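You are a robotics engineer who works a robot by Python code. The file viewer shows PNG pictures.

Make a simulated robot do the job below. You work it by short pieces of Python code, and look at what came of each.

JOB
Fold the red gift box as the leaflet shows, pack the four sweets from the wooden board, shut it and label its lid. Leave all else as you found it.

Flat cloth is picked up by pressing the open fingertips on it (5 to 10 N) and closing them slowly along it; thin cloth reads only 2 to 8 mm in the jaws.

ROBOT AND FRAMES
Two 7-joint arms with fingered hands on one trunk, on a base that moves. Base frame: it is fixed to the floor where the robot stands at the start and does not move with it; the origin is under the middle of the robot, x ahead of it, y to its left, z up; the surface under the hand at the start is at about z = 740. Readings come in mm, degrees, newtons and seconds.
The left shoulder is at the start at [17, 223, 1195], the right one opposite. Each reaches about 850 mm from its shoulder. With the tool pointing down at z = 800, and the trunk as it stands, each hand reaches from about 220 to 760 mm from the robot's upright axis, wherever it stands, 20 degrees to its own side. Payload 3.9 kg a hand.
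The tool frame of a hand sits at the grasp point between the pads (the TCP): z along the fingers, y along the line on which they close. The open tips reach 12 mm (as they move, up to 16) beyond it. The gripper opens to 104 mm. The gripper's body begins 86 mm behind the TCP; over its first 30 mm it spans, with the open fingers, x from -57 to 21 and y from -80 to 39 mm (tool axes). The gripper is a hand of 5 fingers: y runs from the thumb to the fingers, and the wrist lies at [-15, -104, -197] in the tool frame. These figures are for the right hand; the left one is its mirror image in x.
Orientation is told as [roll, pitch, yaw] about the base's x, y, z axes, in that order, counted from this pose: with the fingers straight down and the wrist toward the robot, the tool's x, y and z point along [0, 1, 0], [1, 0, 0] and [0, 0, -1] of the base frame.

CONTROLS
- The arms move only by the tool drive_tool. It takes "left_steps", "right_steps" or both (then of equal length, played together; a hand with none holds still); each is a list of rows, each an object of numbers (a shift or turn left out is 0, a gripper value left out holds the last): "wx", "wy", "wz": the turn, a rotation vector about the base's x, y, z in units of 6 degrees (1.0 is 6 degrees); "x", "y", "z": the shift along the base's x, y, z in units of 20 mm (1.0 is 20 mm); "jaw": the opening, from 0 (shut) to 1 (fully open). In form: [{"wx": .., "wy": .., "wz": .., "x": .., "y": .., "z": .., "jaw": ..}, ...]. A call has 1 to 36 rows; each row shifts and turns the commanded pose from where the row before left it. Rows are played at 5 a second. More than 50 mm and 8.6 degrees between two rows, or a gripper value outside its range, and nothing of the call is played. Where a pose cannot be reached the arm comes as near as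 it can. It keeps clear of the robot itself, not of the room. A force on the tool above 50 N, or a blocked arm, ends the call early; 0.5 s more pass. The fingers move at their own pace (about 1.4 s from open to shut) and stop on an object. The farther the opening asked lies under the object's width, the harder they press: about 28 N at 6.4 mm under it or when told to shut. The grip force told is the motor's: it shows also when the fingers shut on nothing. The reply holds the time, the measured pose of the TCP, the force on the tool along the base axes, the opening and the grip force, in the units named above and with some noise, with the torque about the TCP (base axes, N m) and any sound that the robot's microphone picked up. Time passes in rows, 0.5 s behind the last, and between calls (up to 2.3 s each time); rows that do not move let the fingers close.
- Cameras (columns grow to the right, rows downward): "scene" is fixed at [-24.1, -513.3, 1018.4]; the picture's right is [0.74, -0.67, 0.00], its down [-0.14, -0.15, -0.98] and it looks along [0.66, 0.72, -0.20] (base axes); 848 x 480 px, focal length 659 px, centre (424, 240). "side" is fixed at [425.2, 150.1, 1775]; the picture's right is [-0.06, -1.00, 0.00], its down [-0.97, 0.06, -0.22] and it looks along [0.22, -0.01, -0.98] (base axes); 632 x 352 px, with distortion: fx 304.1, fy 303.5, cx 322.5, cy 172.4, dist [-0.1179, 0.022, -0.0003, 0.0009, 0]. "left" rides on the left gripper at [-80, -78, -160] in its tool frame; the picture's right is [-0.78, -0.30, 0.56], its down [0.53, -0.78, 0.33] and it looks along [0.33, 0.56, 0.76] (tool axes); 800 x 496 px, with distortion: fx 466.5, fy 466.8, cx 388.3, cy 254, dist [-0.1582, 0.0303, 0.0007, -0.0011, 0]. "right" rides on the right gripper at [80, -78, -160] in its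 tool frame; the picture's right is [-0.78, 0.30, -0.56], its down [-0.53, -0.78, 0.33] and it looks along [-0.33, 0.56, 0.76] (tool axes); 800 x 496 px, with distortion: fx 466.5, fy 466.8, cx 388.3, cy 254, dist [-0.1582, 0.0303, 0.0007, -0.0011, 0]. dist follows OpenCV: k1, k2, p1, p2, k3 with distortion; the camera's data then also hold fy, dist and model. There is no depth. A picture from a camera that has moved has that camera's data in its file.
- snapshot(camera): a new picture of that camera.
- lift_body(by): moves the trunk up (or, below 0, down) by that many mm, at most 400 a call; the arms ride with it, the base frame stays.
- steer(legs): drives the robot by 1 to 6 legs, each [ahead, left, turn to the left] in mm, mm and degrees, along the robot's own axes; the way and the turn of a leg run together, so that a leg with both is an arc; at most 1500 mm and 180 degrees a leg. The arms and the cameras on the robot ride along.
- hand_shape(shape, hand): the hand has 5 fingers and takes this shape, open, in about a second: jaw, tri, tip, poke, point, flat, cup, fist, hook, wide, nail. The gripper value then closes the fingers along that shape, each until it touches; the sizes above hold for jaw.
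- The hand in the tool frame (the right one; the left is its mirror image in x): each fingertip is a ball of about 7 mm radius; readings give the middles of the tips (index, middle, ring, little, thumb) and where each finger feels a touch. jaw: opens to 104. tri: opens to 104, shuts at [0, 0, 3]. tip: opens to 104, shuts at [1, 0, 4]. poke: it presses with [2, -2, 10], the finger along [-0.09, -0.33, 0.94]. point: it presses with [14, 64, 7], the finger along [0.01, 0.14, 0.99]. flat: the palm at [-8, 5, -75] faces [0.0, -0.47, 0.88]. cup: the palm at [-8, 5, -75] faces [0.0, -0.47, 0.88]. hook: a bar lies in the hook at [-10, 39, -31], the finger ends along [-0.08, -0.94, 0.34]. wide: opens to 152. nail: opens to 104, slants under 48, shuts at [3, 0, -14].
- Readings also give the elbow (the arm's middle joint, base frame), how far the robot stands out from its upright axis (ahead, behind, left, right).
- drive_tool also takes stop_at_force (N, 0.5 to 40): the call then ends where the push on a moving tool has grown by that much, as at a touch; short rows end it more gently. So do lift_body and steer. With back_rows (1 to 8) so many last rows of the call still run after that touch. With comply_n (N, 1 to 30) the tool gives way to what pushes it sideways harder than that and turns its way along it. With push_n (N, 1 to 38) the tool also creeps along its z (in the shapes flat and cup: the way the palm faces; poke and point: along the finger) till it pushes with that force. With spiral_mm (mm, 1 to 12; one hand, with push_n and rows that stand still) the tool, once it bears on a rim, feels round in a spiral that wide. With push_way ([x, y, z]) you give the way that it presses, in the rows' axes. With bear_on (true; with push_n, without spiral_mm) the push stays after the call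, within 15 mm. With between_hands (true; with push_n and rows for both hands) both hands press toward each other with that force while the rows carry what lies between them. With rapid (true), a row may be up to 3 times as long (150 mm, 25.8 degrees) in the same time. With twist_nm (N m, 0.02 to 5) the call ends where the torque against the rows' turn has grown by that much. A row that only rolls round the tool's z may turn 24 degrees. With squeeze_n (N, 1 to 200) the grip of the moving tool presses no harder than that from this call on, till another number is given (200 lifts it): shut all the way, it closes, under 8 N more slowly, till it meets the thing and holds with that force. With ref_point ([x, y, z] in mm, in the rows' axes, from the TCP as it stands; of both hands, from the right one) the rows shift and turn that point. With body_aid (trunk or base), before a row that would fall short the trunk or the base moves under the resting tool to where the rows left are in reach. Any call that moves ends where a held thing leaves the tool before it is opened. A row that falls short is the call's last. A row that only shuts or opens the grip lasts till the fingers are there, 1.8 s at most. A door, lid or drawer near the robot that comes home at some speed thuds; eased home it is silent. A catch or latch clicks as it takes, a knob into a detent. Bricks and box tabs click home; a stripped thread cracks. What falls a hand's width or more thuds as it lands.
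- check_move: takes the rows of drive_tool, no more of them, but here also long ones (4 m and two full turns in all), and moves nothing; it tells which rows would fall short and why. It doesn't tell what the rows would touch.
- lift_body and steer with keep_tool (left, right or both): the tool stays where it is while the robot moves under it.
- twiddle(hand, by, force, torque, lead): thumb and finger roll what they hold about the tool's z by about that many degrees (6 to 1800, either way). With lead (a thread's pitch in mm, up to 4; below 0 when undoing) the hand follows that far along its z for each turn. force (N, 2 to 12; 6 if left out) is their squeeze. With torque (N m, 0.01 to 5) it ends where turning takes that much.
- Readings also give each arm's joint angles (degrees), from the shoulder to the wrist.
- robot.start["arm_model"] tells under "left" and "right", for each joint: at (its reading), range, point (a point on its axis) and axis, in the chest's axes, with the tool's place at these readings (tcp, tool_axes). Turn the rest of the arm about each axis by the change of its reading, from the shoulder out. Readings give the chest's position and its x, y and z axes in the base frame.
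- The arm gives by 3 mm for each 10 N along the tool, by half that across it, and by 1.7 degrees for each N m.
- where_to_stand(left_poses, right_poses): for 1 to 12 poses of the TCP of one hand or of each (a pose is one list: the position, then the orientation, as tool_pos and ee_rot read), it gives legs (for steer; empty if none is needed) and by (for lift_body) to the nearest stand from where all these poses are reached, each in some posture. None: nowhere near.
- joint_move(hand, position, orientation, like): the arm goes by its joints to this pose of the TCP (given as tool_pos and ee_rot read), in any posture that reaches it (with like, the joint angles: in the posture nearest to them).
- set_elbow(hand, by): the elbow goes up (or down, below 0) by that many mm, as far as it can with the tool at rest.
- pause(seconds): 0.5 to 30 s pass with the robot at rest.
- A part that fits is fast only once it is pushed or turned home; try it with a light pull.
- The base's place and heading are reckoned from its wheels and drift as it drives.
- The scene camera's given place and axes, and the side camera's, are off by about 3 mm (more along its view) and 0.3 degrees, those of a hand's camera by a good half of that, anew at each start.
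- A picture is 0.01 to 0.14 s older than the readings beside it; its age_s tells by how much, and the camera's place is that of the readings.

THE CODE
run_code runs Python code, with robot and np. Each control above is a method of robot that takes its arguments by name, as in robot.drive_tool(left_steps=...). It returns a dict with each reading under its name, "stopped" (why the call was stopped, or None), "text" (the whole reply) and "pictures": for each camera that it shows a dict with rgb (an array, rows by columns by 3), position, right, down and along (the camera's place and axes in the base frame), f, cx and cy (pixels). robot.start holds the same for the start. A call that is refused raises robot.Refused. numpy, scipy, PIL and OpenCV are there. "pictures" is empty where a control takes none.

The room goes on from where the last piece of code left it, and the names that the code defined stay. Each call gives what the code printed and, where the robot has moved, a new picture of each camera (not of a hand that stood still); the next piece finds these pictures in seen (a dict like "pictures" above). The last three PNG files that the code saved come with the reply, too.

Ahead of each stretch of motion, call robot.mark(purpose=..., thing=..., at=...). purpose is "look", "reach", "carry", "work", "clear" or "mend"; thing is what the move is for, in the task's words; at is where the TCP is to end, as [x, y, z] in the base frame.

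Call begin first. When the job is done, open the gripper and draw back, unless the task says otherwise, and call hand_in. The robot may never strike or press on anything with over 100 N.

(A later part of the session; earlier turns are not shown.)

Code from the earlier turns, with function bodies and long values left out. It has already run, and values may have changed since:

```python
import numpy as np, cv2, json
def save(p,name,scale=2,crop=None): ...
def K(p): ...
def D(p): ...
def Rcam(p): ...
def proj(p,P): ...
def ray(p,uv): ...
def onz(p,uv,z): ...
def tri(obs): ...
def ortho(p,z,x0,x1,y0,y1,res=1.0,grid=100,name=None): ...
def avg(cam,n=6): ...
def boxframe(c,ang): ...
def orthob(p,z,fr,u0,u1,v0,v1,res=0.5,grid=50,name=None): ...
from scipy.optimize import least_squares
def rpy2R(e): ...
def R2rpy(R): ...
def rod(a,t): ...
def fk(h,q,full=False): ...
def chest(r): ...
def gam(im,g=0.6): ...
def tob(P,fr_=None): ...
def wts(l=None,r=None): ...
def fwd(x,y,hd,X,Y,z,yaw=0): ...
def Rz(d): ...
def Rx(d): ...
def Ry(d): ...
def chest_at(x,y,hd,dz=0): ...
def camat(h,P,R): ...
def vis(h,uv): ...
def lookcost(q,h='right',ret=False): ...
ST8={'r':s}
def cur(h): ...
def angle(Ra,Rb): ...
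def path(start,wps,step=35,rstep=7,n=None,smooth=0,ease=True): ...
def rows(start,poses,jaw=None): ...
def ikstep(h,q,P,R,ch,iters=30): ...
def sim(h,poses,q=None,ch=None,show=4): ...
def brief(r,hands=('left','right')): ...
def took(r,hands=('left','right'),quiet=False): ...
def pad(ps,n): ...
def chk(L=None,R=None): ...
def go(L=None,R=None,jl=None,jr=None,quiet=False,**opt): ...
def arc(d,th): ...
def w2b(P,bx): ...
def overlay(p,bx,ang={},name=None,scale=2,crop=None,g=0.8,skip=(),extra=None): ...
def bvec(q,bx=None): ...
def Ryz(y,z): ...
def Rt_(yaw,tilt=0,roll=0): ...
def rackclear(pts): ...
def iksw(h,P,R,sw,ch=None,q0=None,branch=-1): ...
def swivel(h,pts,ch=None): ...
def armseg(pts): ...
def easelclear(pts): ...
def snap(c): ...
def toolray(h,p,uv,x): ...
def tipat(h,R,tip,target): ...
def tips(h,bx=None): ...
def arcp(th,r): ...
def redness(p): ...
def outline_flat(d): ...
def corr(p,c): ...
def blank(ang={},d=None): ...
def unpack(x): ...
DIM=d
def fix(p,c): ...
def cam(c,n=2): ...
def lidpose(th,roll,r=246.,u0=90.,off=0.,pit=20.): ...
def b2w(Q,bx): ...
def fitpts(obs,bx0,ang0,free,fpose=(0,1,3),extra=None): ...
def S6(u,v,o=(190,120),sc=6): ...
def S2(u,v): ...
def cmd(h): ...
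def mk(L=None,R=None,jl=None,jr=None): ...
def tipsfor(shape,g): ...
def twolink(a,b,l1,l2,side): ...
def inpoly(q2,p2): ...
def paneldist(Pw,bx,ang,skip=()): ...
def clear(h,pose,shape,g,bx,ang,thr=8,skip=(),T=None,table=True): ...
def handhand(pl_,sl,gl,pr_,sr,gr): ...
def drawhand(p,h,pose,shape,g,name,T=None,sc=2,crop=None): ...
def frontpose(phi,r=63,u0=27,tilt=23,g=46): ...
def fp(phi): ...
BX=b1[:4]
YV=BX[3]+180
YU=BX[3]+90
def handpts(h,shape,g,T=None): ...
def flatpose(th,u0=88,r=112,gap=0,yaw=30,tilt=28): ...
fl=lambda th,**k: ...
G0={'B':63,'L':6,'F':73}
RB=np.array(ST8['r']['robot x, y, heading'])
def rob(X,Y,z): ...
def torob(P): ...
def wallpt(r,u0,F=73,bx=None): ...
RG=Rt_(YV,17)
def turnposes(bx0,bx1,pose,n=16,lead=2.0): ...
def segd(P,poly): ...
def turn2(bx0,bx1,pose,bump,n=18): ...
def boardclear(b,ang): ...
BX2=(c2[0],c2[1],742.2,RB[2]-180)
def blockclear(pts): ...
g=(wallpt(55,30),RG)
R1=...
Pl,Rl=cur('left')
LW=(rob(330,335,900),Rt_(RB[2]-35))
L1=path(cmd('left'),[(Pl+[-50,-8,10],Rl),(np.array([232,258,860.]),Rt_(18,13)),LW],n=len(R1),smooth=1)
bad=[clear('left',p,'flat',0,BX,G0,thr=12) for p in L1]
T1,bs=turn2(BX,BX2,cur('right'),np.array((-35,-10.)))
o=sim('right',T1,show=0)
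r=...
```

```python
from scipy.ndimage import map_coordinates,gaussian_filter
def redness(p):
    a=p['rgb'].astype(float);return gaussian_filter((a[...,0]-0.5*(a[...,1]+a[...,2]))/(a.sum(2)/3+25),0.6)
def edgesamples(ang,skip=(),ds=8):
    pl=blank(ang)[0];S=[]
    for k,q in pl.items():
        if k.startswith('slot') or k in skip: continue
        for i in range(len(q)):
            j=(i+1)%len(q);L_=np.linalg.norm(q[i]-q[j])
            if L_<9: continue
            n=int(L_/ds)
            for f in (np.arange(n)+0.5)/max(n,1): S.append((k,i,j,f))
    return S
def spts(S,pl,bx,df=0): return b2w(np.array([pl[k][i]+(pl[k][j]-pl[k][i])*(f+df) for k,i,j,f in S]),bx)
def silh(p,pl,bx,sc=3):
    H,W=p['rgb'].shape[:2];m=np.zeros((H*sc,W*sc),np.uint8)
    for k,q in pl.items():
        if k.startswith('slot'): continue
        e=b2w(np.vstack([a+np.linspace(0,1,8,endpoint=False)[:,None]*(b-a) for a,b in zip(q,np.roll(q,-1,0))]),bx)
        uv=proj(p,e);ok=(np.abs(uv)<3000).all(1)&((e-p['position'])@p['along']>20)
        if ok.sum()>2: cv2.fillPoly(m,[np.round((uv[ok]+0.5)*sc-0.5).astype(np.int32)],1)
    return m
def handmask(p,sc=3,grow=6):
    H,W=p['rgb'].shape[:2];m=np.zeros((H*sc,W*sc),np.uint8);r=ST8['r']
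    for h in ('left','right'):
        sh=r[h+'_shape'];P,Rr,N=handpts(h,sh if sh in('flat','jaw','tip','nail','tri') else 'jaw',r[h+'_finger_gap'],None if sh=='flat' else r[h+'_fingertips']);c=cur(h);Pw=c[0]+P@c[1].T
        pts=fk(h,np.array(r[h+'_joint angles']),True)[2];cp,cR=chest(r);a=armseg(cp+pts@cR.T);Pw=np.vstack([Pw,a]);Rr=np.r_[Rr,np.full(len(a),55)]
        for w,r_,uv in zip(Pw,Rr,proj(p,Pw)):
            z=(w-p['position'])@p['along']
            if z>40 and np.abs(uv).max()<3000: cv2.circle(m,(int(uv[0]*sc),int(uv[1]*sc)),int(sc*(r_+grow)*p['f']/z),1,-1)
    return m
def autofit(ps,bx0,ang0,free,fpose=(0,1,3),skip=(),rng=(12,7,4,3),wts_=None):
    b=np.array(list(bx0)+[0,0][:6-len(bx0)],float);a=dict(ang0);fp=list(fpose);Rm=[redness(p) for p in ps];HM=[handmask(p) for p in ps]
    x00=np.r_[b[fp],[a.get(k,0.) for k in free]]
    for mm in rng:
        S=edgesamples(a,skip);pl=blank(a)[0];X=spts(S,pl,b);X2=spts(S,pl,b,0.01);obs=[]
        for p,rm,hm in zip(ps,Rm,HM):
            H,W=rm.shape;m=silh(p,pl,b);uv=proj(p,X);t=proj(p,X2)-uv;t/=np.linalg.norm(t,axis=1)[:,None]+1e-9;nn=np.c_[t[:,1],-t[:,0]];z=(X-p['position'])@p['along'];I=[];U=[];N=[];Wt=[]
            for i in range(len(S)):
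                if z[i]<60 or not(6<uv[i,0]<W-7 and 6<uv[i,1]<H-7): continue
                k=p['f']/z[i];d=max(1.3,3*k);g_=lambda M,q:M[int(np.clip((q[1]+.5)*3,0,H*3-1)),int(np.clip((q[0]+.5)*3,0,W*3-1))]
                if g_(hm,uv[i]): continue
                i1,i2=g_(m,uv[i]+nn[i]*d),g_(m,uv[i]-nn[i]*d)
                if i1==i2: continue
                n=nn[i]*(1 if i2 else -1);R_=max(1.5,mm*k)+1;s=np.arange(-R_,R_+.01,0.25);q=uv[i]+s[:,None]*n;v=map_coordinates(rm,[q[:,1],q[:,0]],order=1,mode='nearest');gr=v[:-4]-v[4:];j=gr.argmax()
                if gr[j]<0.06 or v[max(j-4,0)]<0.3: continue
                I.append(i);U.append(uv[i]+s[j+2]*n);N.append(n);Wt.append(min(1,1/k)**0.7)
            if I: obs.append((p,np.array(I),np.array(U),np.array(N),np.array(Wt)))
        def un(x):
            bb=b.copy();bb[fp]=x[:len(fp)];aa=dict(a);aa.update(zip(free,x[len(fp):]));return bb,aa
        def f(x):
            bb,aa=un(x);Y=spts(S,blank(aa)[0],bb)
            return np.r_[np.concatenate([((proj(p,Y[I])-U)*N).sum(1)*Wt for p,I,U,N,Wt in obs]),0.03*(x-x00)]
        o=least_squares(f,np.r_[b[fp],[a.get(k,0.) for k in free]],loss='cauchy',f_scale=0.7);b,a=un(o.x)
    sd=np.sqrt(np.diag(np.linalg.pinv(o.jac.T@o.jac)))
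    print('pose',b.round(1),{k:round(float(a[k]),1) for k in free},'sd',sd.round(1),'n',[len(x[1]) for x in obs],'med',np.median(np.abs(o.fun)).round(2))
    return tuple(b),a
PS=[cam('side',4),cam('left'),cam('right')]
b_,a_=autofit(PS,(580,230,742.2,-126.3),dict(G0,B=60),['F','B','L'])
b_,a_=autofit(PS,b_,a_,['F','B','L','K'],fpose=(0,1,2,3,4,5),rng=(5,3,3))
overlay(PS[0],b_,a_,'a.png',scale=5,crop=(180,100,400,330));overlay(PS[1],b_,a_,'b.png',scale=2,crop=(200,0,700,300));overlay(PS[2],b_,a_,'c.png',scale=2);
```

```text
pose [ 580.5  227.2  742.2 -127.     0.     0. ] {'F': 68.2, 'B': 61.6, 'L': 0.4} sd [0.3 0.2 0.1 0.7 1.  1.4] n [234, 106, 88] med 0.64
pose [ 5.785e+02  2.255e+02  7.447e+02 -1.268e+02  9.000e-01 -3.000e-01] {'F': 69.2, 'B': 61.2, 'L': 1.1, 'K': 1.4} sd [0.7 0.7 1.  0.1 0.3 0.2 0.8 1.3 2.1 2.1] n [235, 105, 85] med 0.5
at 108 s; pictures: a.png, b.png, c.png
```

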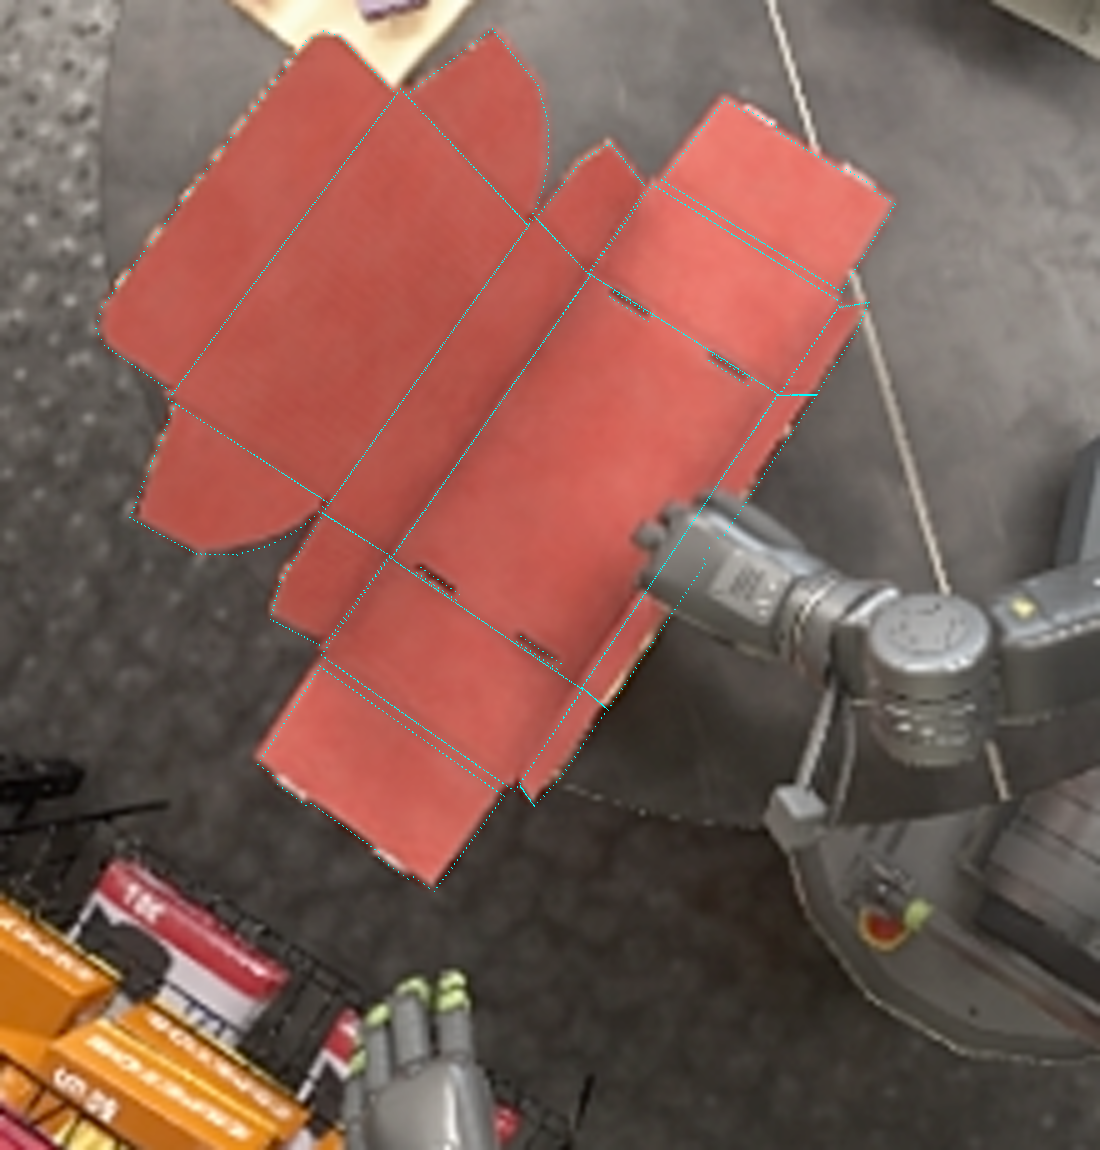

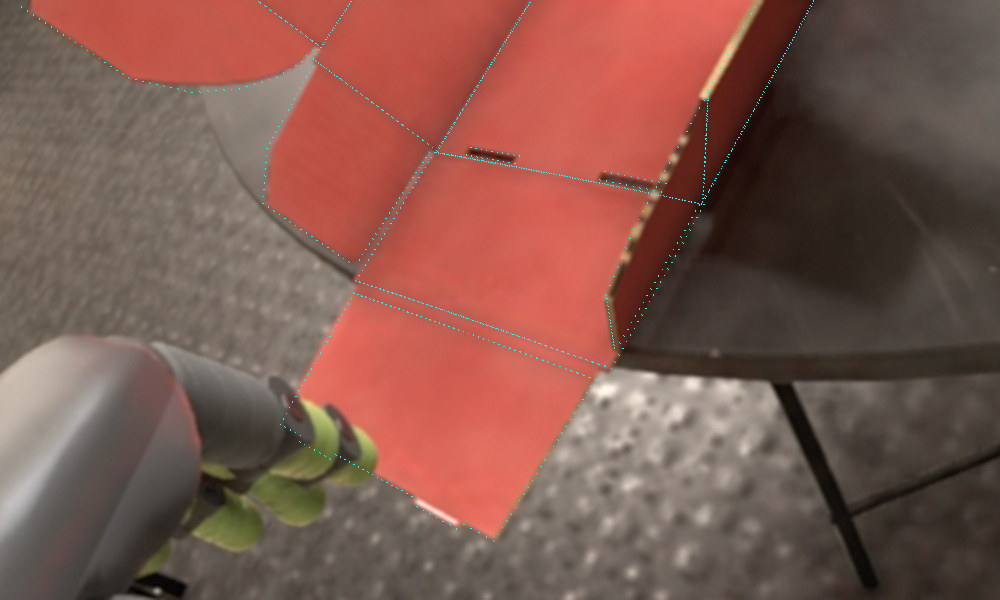

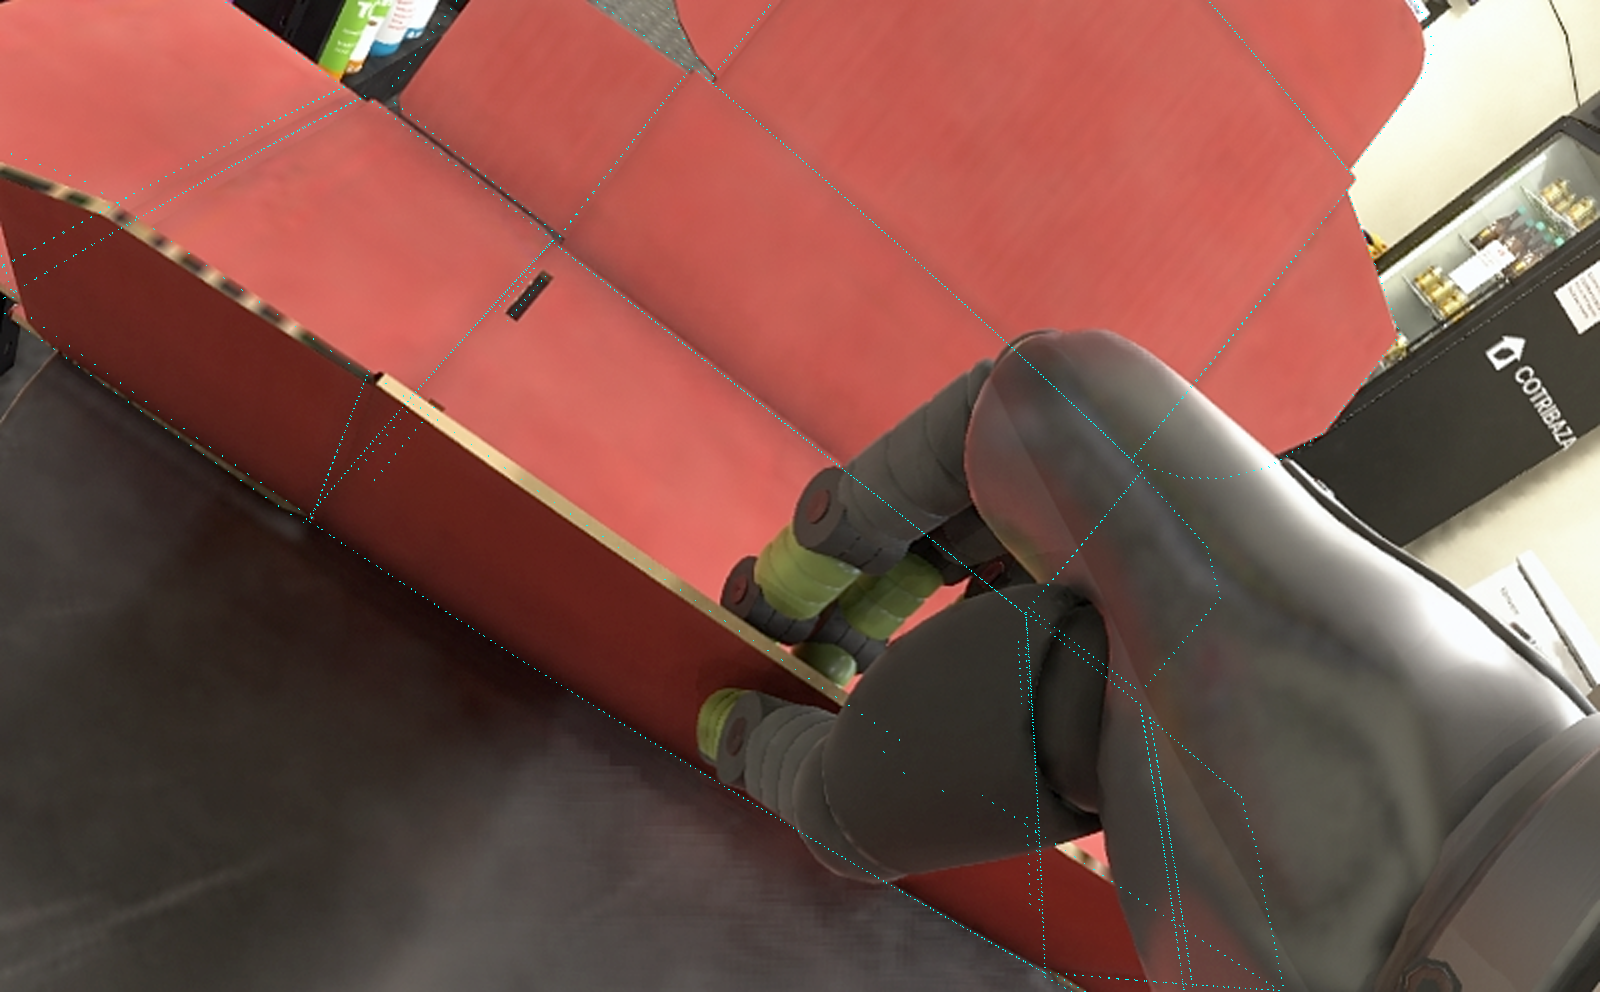

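```python
BX=(580.0,226.8,742.2,-126.9);G0={'F':72,'B':61.5,'L':1}
def setY():
    global YV,YU
    YV=BX[3]+180;YU=BX[3]+90   # yaw of -v (away from the front) and of -u
setY()
def earpt(k,s,th,al,r,rho,off=8.5):
    sg=1 if k=='F' else -1;t_=np.radians(th);a=np.radians(al)
    e=np.array([0,sg*np.cos(t_),np.sin(t_)]);n=np.array([0,-sg*np.sin(t_),np.cos(t_)]);t=np.array([s,0,0.])
    return np.array([s*DIM['ae'],sg*DIM['b'],0])+e*r+(t*np.cos(a)+n*np.sin(a))*rho-off*(n*np.cos(a)-t*np.sin(a))
def idx(h,g,shape='jaw',i=0): return tipsfor(shape,g)[i]*([1,1,1] if h=='right' else [-1,1,1])
def earposes(h,k,th,sched,g,bx=None):
    bx=bx or BX;s=-1 if h=='right' else 1;out=[]
    for al,r_,rho,yaw,tilt,roll,dth in sched:
        R=Rt_(YV-s*yaw,tilt,-s*roll);out.append((tipat(h,R,idx(h,g),b2w(earpt(k,s,th+dth,al,r_,rho),bx)),R))
    return out
SB=[(-10,50,62,10,0,0,0),(0,50,62,10,0,0,0),(20,48,60,10,0,0,0),(45,45,57,12,0,0,0),(70,42,56,15,3,0,0),(90,40,56,15,6,0,0),(110,38,57,15,10,0,-2),(125,37,58,15,14,0,-4),(138,36,58,15,17,0,-6)]
SF=[(-12,50,55,10,17,0,0),(0,50,55,10,17,0,0),(20,50,53,10,17,0,0),(45,50,52,8,17,0,0),(70,50,52,5,17,0,0),(90,50,52,2,17,0,0),(110,50,52,0,17,0,0),(125,50,52,0,17,0,0),(138,50,52,0,17,0,0)]
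HL=(b2w([55,0,11],BX),Rt_(YV-55))
print('hold',clear('left',HL,'jaw',85,BX,G0,thr=20,skip=('base',),table=False))
for k,sc,ex in (('B',SB,{}),('F',SF,{'eBm':68})):
    EPs=earposes('right',k,G0[k],sc,65)
    for s_,p in zip(sc,EPs):
        an=dict(G0,**ex);an['e'+k+'m']=max(s_[0],0);an[k]+=s_[6]
        print(k,s_[0],w2b(p[0],BX).round(),clear('right',p,'jaw',65,BX,an,thr=10)[:5],handhand(HL,'jaw',85,p,'jaw',65))
```

```text
hold [(17, 'th', 'Sp'), (20, 'f3', 'B')]
B -10 [-192.  -81.   38.] [(6, 'f0', 'Wm'), (6, 'f0', 'eBm')] (151, 'palm', 'cam')
B 0 [-194.  -72.   43.] [(-3, 'f0', 'eBm'), (2, 'f1', 'eBm')] (157, 'palm', 'cam')
B 20 [-192.  -52.   52.] [(-4, 'f0', 'eBm'), (7, 'f1', 'eBm')] (164, 'palm', 'cam')
B 45 [-180.  -32.   59.] [(-6, 'f0', 'eBm'), (10, 'f1', 'eBm')] (156, 'cam', 'cam')
B 70 [-163.  -18.   62.] [(-6, 'f0', 'eBm')] (140, 'f0', 'f0')
B 90 [-144.  -12.   61.] [(-4, 'f0', 'eBm')] (121, 'f0', 'f0')
B 110 [-124.  -12.   58.] [(-1, 'f0', 'eBm')] (102, 'f0', 'f0')
B 125 [-109.  -18.   53.] [(0, 'f0', 'eBm')] (88, 'f0', 'f0')
B 138 [-98. -26.  47.] [(0, 'f0', 'eBm'), (8, 'f1', 'eBm')] (79, 'cam', 'cam')
F -12 [-184.  150.   33.] [(-1, 'f1', 'eFm'), (1, 'f0', 'eFm'), (3, 'f2', 'eFm')] (205, 'f0', 'f0')
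F 0 [-187.  140.   37.] [(-9, 'f0', 'eFm'), (-8, 'f1', 'eFm'), (4, 'f2', 'eFm')] (201, 'f0', 'f0')
F 20 [-185.  122.   42.] [(-9, 'f0', 'eFm'), (-5, 'f1', 'eFm'), (6, 'f2', 'eFm')] (190, 'f0', 'f0')
F 45 [-174.  103.   49.] [(-8, 'f0', 'eFm'), (3, 'f1', 'eFm')] (173, 'f0', 'f0')
F 70 [-155.   89.   53.] [(-5, 'f0', 'eFm')] (145, 'cam', 'cam')
F 90 [-135.   84.   55.] [(-2, 'f0', 'eFm')] (119, 'cam', 'cam')
F 110 [-116.   84.   55.] [(0, 'f0', 'eFm')] (99, 'cam', 'cam')
F 125 [-103.   88.   54.] [(0, 'f0', 'eFm')] (92, 'cam', 'cam')
F 138 [-93.  94.  52.] [(0, 'f0', 'eFm')] (90, 'cam', 'cam')
at 108 s; pictures: none, as the robot has not moved
```

```python
def armchk(h,poses,show=0,q=None):
    o=sim(h,poses,show=show,q=q)
    print(h,'err',round(max(x[1] for x in o),1),'rack',round(min(rackclear(x[3]) for x in o)),'easel',round(min(easelclear(x[3]) for x in o)),'block',round(min(blockclear(x[3]) for x in o)),'qend',o[-1][0].round(),'elbow',torob(o[-1][3][3]).round())
    return o
def pchk(h,poses,gs,ang,thr=6,shape='jaw',skip=(),bx=None,table=True):
    for i,p in enumerate(poses):
        c=clear(h,p,shape,gs[i] if np.ndim(gs) else gs,bx or BX,ang,thr=thr,skip=skip,table=table)
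        if c: print(' ',h,i,w2b(p[0],bx or BX).round(),c[:4])
SB=[(-10,50,64,10,0,0,0),(0,50,63,10,0,0,0),(20,48,61,10,0,0,0),(45,45,58,12,0,0,0),(70,42,57,15,3,0,0),(90,40,57,15,6,0,0),(110,38,57,15,10,0,-2),(125,37,58,15,14,0,-4),(138,36,58,15,17,0,-6)]
EB=earposes('right','B',G0['B'],SB,65)
P0,R0_=cmd('right');st=EB[0]
wp=[(P0+bvec([0,0,0]),R0_),(P0+bvec([-8,4,42]),R0_),(b2w([-70,50,112],BX),Rt_(YV+8,10)),(b2w([-185,-55,100],BX),Rt_(YV+10,2)),(st[0]+bvec([-10,0,38]),st[1]),st]
Ra=[(P0,R0_)]*2+path((P0,R0_),wp[1:],step=32,smooth=1)
HL0=(HL[0]+[0,0,9],HL[1])
La=[cmd('left')]*3+path(cmd('left'),[(b2w([170,60,135],BX),Rt_(YV-50)),(b2w([65,5,95],BX),HL[1]),HL0],n=len(Ra)-3,smooth=1)
print(len(Ra));pchk('right',Ra,[20,35]+[50]+[65]*30,G0);pchk('left',La,85,G0,thr=10)
print([handhand(a,'jaw',85,b,'jaw',65)[0] for a,b in zip(La,Ra)])
armchk('left',La,4);o=armchk('right',Ra,4);armchk('right',EB,q=o[-1][0]);chk(La,Ra)
```

```text
15
  right 0 [30. 92. 54.] [(4, 'th', 'F')]
  right 13 [-197.  -80.   57.] [(1, 'f0', 'eBm'), (5, 'f0', 'Wm')]
  left 14 [55.  0. 20.] [(8, 'f0', 'base'), (8, 'f1', 'base'), (9, 'th', 'base')]
[176, 176, 181, 178, 177, 180, 181, 177, 170, 163, 158, 154, 153, 151, 147]
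left 0 [ 48.  89. -82. 120.  68. -25.   4.] err 0 0 elbow [-127.  155. 1250.]
left 4 [ 50.  80. -81. 118.  66. -30.   4.] err 0 0 elbow [ -97.  184. 1218.]
left 8 [ 56.  54. -81. 103.  69. -39.  -4.] err 0 0 elbow [  18.  241. 1152.]
left 12 [ 55.  32. -84.  82.  68. -37. -10.] err 0 0 elbow [ 136.  241. 1103.]
left 14 [ 52.  26. -85.  71.  71. -32. -16.] err 0 0 elbow [ 159.  226. 1080.]
left err 0.0 rack 138 easel 638 block 401 qend [ 52.  26. -85.  71.  71. -32. -16.] elbow [ 247.  351. 1080.]
right 0 [  1.  -1. -47.  95. -42. -61.  56.] err 0 0 elbow [ 497. -263.  939.]
right 4 [  3.   3. -43. 107. -30. -68.  44.] err 0 0 elbow [ 526. -269.  939.]
right 8 [ 13.  16. -31. 106.  -1. -69.  30.] err 0 0 elbow [ 618. -263.  959.]
right 12 [ 25.  21. -26.  84.  18. -62.  17.] err 0 0 elbow [ 676. -228.  993.]
right 14 [ 26.  18. -27.  74.  17. -55.  16.] err 0 0 elbow [ 668. -216.  991.]
right err 0.0 rack 486 easel 189 block 112 qend [ 26.  18. -27.  74.  17. -55.  16.] elbow [ 159. -317.  991.]
right err 0.0 rack 650 easel 197 block 122 qend [ 10.  13. -30.  90.  -5. -42.  26.] elbow [  80. -286.  953.]
check: every row is in reach
left fingertips at the last pose, as now bent (base frame): [[595.0, 252.0, 758.0], [595.0, 269.0, 757.0], [597.0, 286.0, 761.0], [594.0, 301.0, 779.0], [477.0, 262.0, 760.0]]
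right fingertips at the last pose, as now bent (base frame): [[783.0, 181.0, 775.0], [796.0, 173.0, 777.0], [809.0, 164.0, 779.0], [823.0, 158.0, 791.0], [781.0, 167.0, 777.0]]
at 110 s; pictures: scene, side
```

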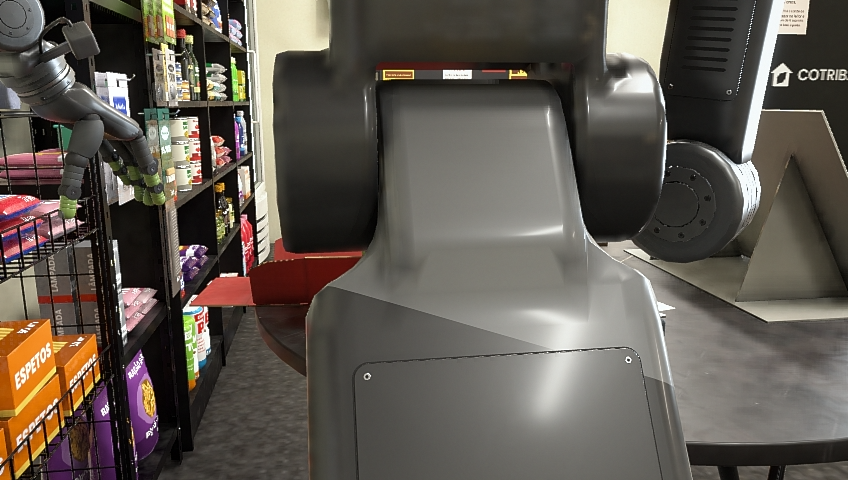

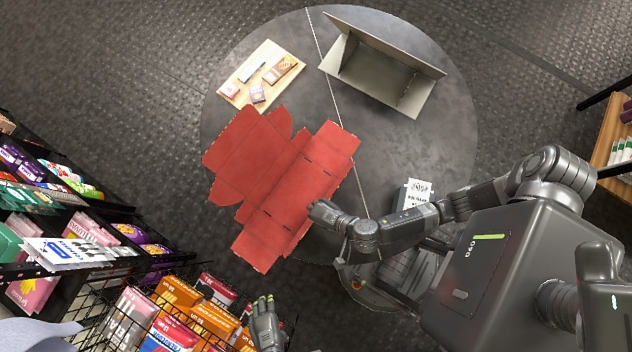

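```python
PS=[cam('side',4),cam('left'),cam('right')]
b_,a_=autofit(PS,BX,G0,['F','B','L'])
b_,a_=autofit(PS,b_,a_,['F','B','L'],fpose=(0,1,2,3,4,5),rng=(5,3,3))
overlay(PS[0],b_,a_,'a.png',scale=5,crop=(180,100,400,330));
```

```text
pose [ 584.   224.3  742.2 -129.     0.     0. ] {'F': 68.0, 'B': 61.8, 'L': -0.6} sd [0.4 0.3 0.1 0.8 1.2 1.6] n [233, 101, 94] med 0.74
pose [ 5.814e+02  2.219e+02  7.455e+02 -1.288e+02  1.300e+00 -4.000e-01] {'F': 69.4, 'B': 59.8, 'L': 2.8} sd [0.7 0.7 0.9 0.1 0.3 0.1 0.8 1.2 1.7] n [235, 100, 89] med 0.51
at 114 s; pictures: a.png
```

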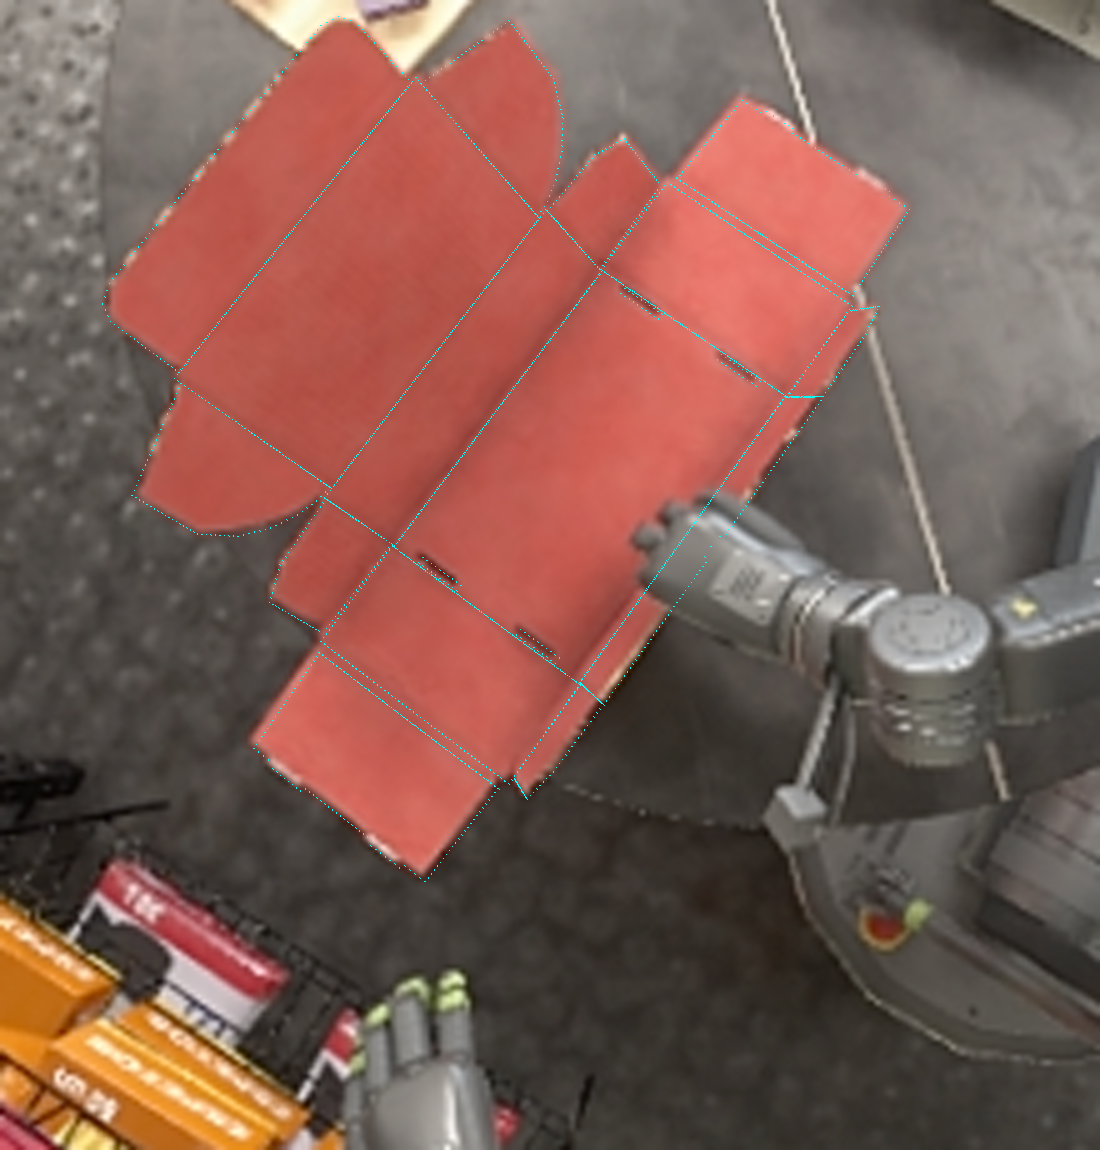

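```python
BX=(584.5,223.7,742.2,-129.5);setY();G0={'F':72,'B':61.5,'L':1}
EB=earposes('right','B',G0['B'],SB,65);HL=(b2w([55,0,11],BX),Rt_(YV-52))
P0,R0_=cmd('right');st=EB[0]
wp=[(P0+bvec([-4,2,42]),R0_),(b2w([-70,50,112],BX),Rt_(YV+8,10)),(b2w([-175,-45,102],BX),Rt_(YV+10,2)),(st[0]+bvec([-12,4,40]),st[1])]
Ra=[(P0,R0_)]*2+path((P0,R0_),wp,step=32,smooth=1)
HL0=(HL[0]+[0,0,10],HL[1])
La=[cmd('left')]*2+path(cmd('left'),[(b2w([170,60,135],BX),Rt_(YV-47)),(b2w([65,5,95],BX),HL[1]),HL0],n=len(Ra)-2,smooth=1)
pchk('right',Ra,[20,35]+[50]+[65]*30,G0);pchk('left',La,85,G0,thr=8)
hh=[handhand(a,'jaw',85,b,'jaw',65)[0] for a,b in zip(La,Ra)];print(hh)
robot.mark(purpose='reach',thing='ears of the red gift box',at=Ra[-1][0].round().tolist())
r=go(La,Ra,jl=85/104,jr=[0.5,0.5,0.55]+[65/104]*(len(Ra)-3),squeeze_n=200)
PS=[cam('side',4),cam('left'),cam('right')]
b_,a_=autofit(PS,BX,G0,['F','B','L'])
overlay(PS[0],b_,a_,'a.png',scale=5,crop=(180,100,400,330));
```

```text
[176, 176, 167, 154, 146, 147, 149, 151, 146, 143, 144, 152, 167, 181]
t 119.6 stopped None
  left [543.1, 259.5, 762.6] [0.0, 0.1, -1.6] F [0.0, 0.1, 0.3] gap 82.4 gf 0.1 q [52.0, 26.0, -84.0, 72.0, 69.0, -32.0, -14.0]
  right [793.1, 152.1, 818.3] [0.0, 0.0, 60.5] F [1.7, 0.0, -0.3] gap 62.9 gf 0.0 q [26.0, 27.0, -33.0, 85.0, 21.0, -60.0, 25.0]
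  > left joints allow a turn about the tool's z of: [60.0, -140.0]
  > right joints allow a turn about the tool's z of: [120.0, -100.0]
  > stops so far: 1
pose [ 586.6  227.3  742.2 -129.1    0.     0. ] {'F': 69.7, 'B': 64.8, 'L': -2.2} sd [0.4 0.6 0.1 0.5 0.9 1.1] n [192, 12, 36] med 0.46
at 120 s; pictures: scene, right, left, side, a.png
```

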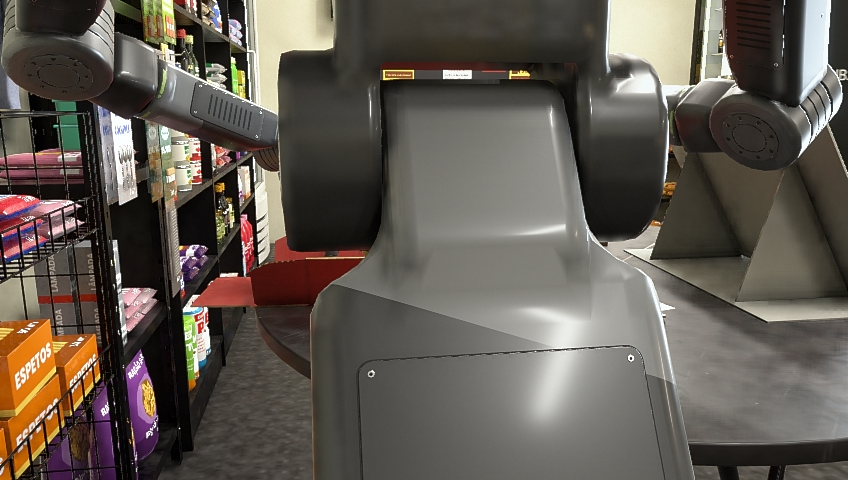

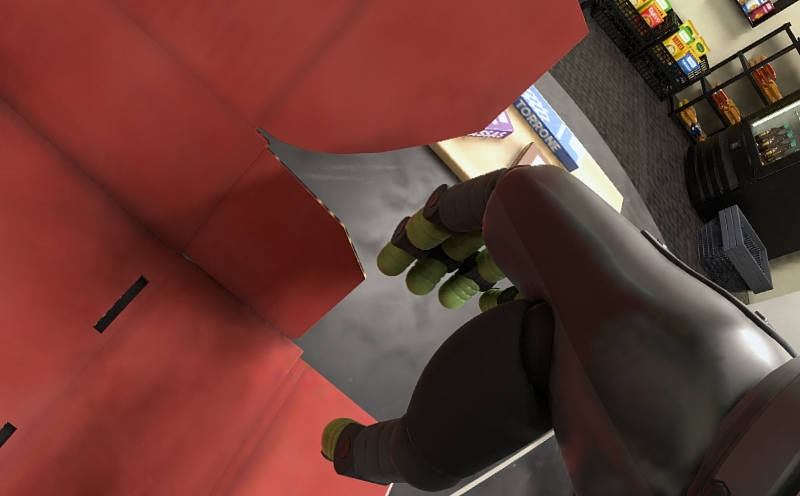

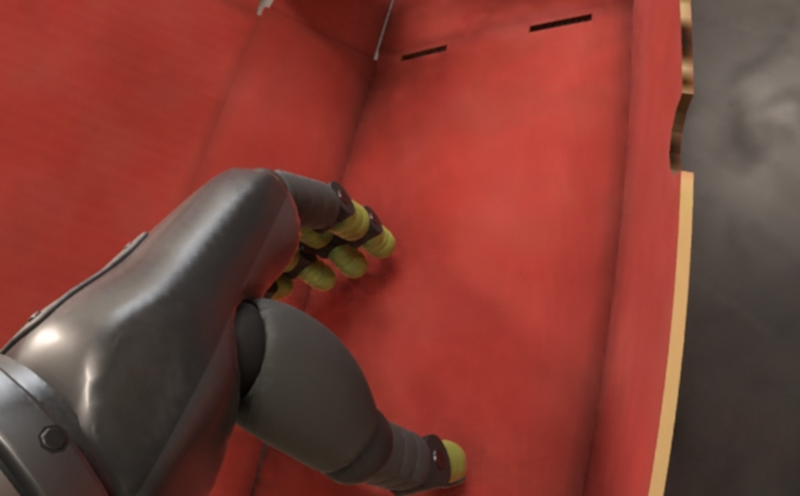

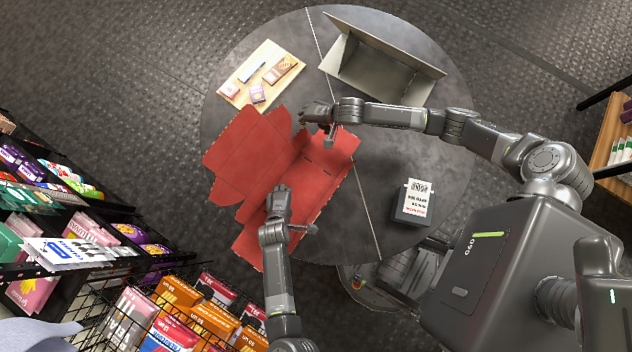

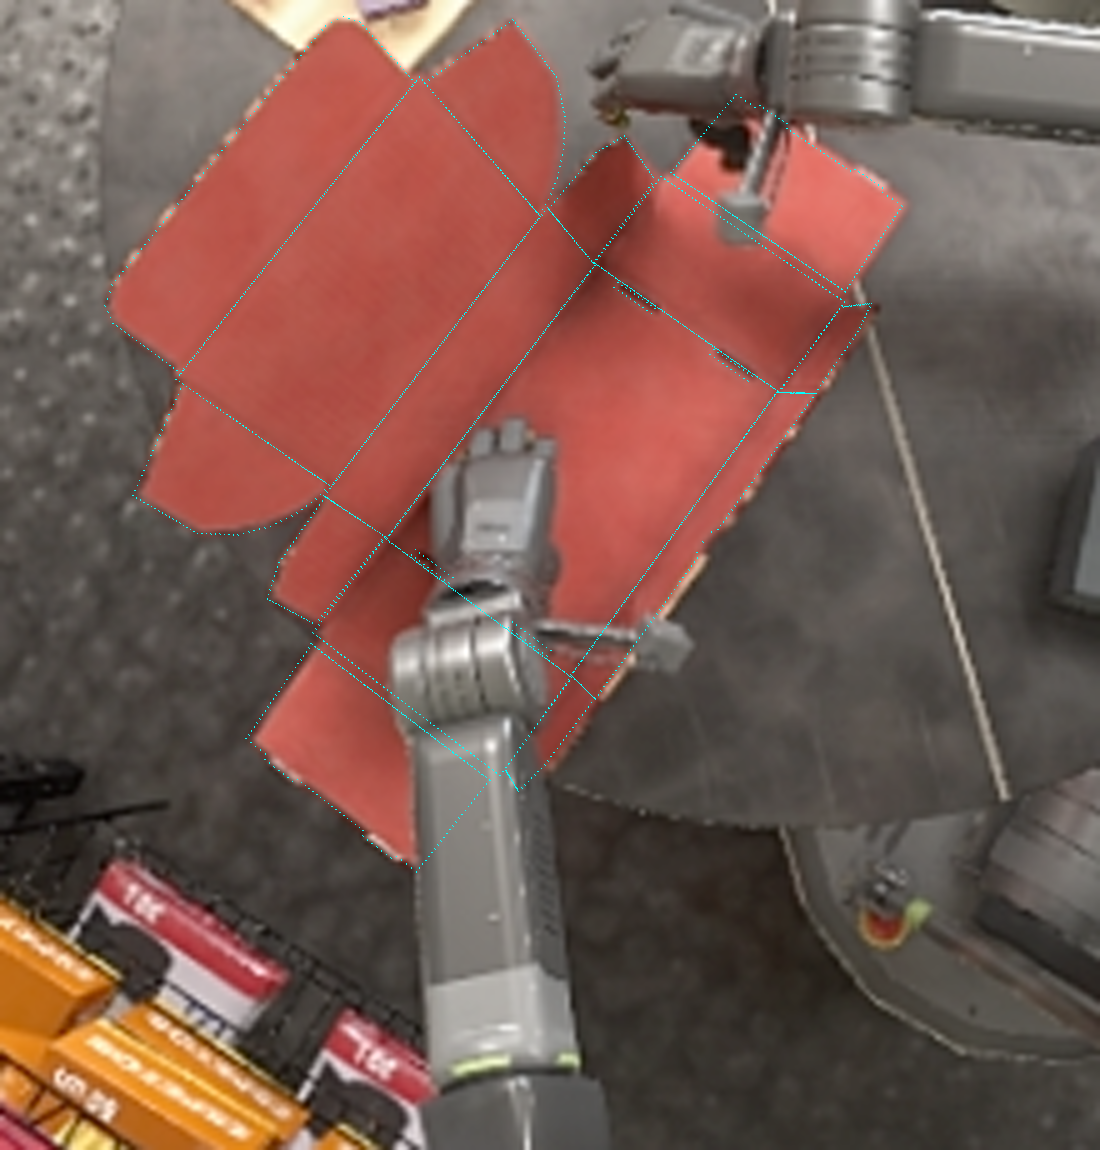

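```python
robot.mark(purpose='work',thing='floor of the red gift box (hold down)',at=HL[0].round().tolist())
r=go([(cur('left')[0]+[0,0,-6],cur('left')[1])]*4,None,push_n=15,bear_on=True)
print(tips('left'))
PS=[cam('side',4),cam('left'),cam('right')]
def slotblobs(p,bx,win=14):
    out={};pl=blank({})[0];g_=p['rgb'][...,0].astype(float);H,W=g_.shape
    for k,q in pl.items():
        if not k.startswith('slot'): continue
        w=b2w(q,bx);uv=proj(p,w);z=(w.mean(0)-p['position'])@p['along']
        if z<50 or uv.min()<3 or uv[:,0].max()>W-3 or uv[:,1].max()>H-3: continue
        m=int(win*p['f']/z)+2;x0,y0=np.maximum(uv.min(0).astype(int)-m,0);x1,y1=uv.max(0).astype(int)+m;sub=g_[y0:y1,x0:x1]
        bg=cv2.medianBlur(p['rgb'][...,0].copy(),2*int(7*p['f']/z)+3)[y0:y1,x0:x1].astype(float);d=np.clip(1-sub/np.maximum(bg,1),0,1)
        n,lab,st_,ce=cv2.connectedComponentsWithStats((d>0.55*d.max()).astype(np.uint8))
        if n<2 or d.max()<0.25: continue
        j=1+st_[1:,4].argmax();ar=cv2.contourArea(uv.astype(np.float32))
        if 0.4<st_[j,4]/ar<2.2: out[k]=ce[j]+[x0,y0]
    return out
for p in PS:
    for k,c in slotblobs(p,BX).items(): print(k,c.round(1),(w2b(onz(p,c,742.2),BX)-blank({})[0][k].mean(0)).round(1))
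```

```text
t 121.0 stopped None
  left [545.7, 259.3, 754.4] [0.3, -0.9, -1.6] F [-3.0, -0.7, 16.3] gap 84.3 gf 0.0 q [51.0, 25.0, -84.0, 69.0, 70.0, -31.0, -17.0]
  > left_mean force: [-1.89, -1.11, 14.21]
  > left_still pressing with: 15
  > left_touch: [-, [8.4, 46.6, 12.5], -, -, [-2.9, -57.8, 10.7]]
  > right_mean force: [0.29, 0.06, -0.35]
  > left joints allow a turn about the tool's z of: [50.0, 0.0]
  > stops so far: 1
[[  9.2 -28.9   8.6]
 [ 22.3 -40.1   9.3]
 [ 29.3 -56.7  13. ]
 [ 40.1 -65.9  28.9]
 [ 92.8  28.8   8.6]]
slotp1 [291.2 226.6] [-13.   11.1   0. ]
slotp-1 [272.2 218.3] [ 3.  25.7  0. ]
slotm1 [326.8 172.2] [-3.  -2.4  0. ]
slotm-1 [307.3 159. ] [-1.1 -2.4  0. ]
slotp-1 [309.3 465. ] [-0.6 -0.1  0. ]
slotm1 [560.   14.1] [-1.4 -3.9  0. ]
slotm-1 [421.2  47.5] [ 0.  -3.1  0. ]
slotm-1 [122.6 302.4] [-1.4 -4.2  0. ]
at 121 s; pictures: scene, left, side
```

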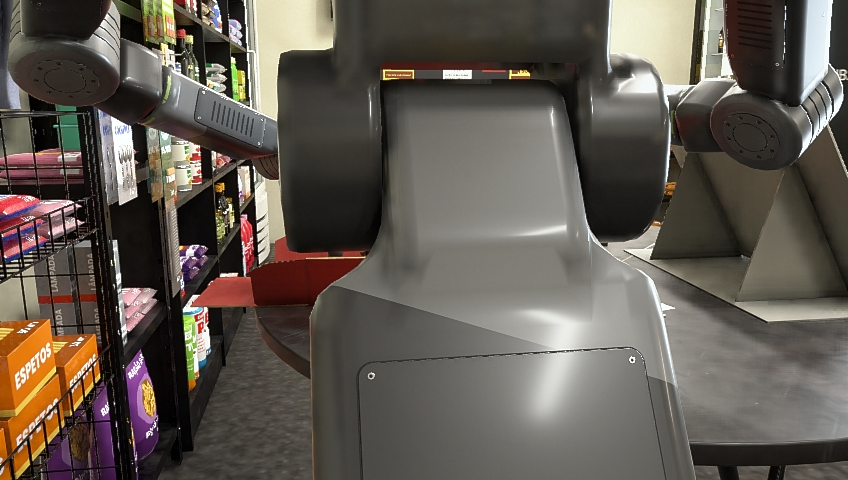

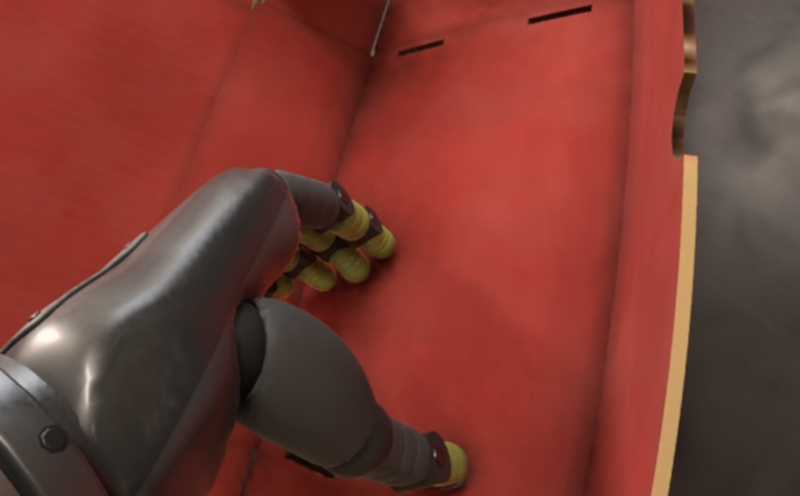

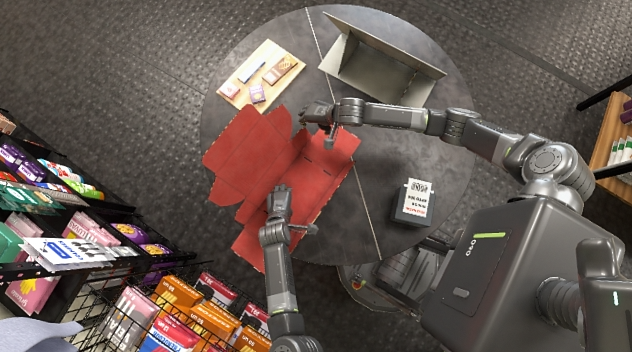

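```python
BX=(586.4,224.6,742.2,-128.8);setY();G0={'F':70,'B':62,'L':0}
EB=earposes('right','B',G0['B'],SB,63)
Ra=path(cmd('right'),[(EB[0][0]+bvec([-5,-2,16]),EB[0][1]),EB[0]],step=18,ease=False)+path(EB[0],EB[1:],step=13)
pchk('right',Ra[:4],63,G0);print(len(Ra));armchk('right',Ra)
robot.mark(purpose='work',thing='back right ear of the red gift box',at=Ra[-1][0].round().tolist())
r=go(None,Ra)
PS=[cam('side',4),cam('left'),cam('right')]
an=dict(G0,eBm=130,B=56);b_,a_=autofit(PS,BX,an,['B','L'],fpose=())
overlay(PS[2],BX,a_,'a.png',scale=1.5);overlay(PS[1],BX,a_,'b.png',scale=1.5);
```

```text
right 0 [-203.  -79.   65.] [(0, 'f0', 'eBm')]
  right 1 [-198.  -84.   52.] [(4, 'f0', 'Wm'), (6, 'f0', 'eBm')]
  right 3 [-195.  -77.   41.] [(2, 'f0', 'eBm')]
16
right err 0.1 rack 652 easel 164 block 126 qend [ 12.  17. -36.  91.  -8. -43.  37.] elbow [  92. -312.  962.]
t 125.3 stopped None
  right [681.0, 184.6, 789.3] [-0.3, -16.8, 66.3] F [0.1, -0.7, 1.0] gap 64.5 gf 0.0 q [13.0, 18.0, -36.0, 90.0, -8.0, -44.0, 37.0]
  > left_still pressing with: 15
  > left_touch: [-, [7.9, 49.5, 11.7], -, -, [-3.5, -54.8, 9.6]]
  > right_touch: [[9.4, 44.3, 11.3], -, -, -, -]
  > right joints allow a turn about the tool's z of: [50.0, -50.0]
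  > stops so far: 1
pose [ 586.4  224.6  742.2 -128.8    0.     0. ] {'B': 56.5, 'L': 0.7} sd [1.  1.6] n [167, 21, 26] med 0.53
at 125 s; pictures: scene, right, side, a.png, b.png
```

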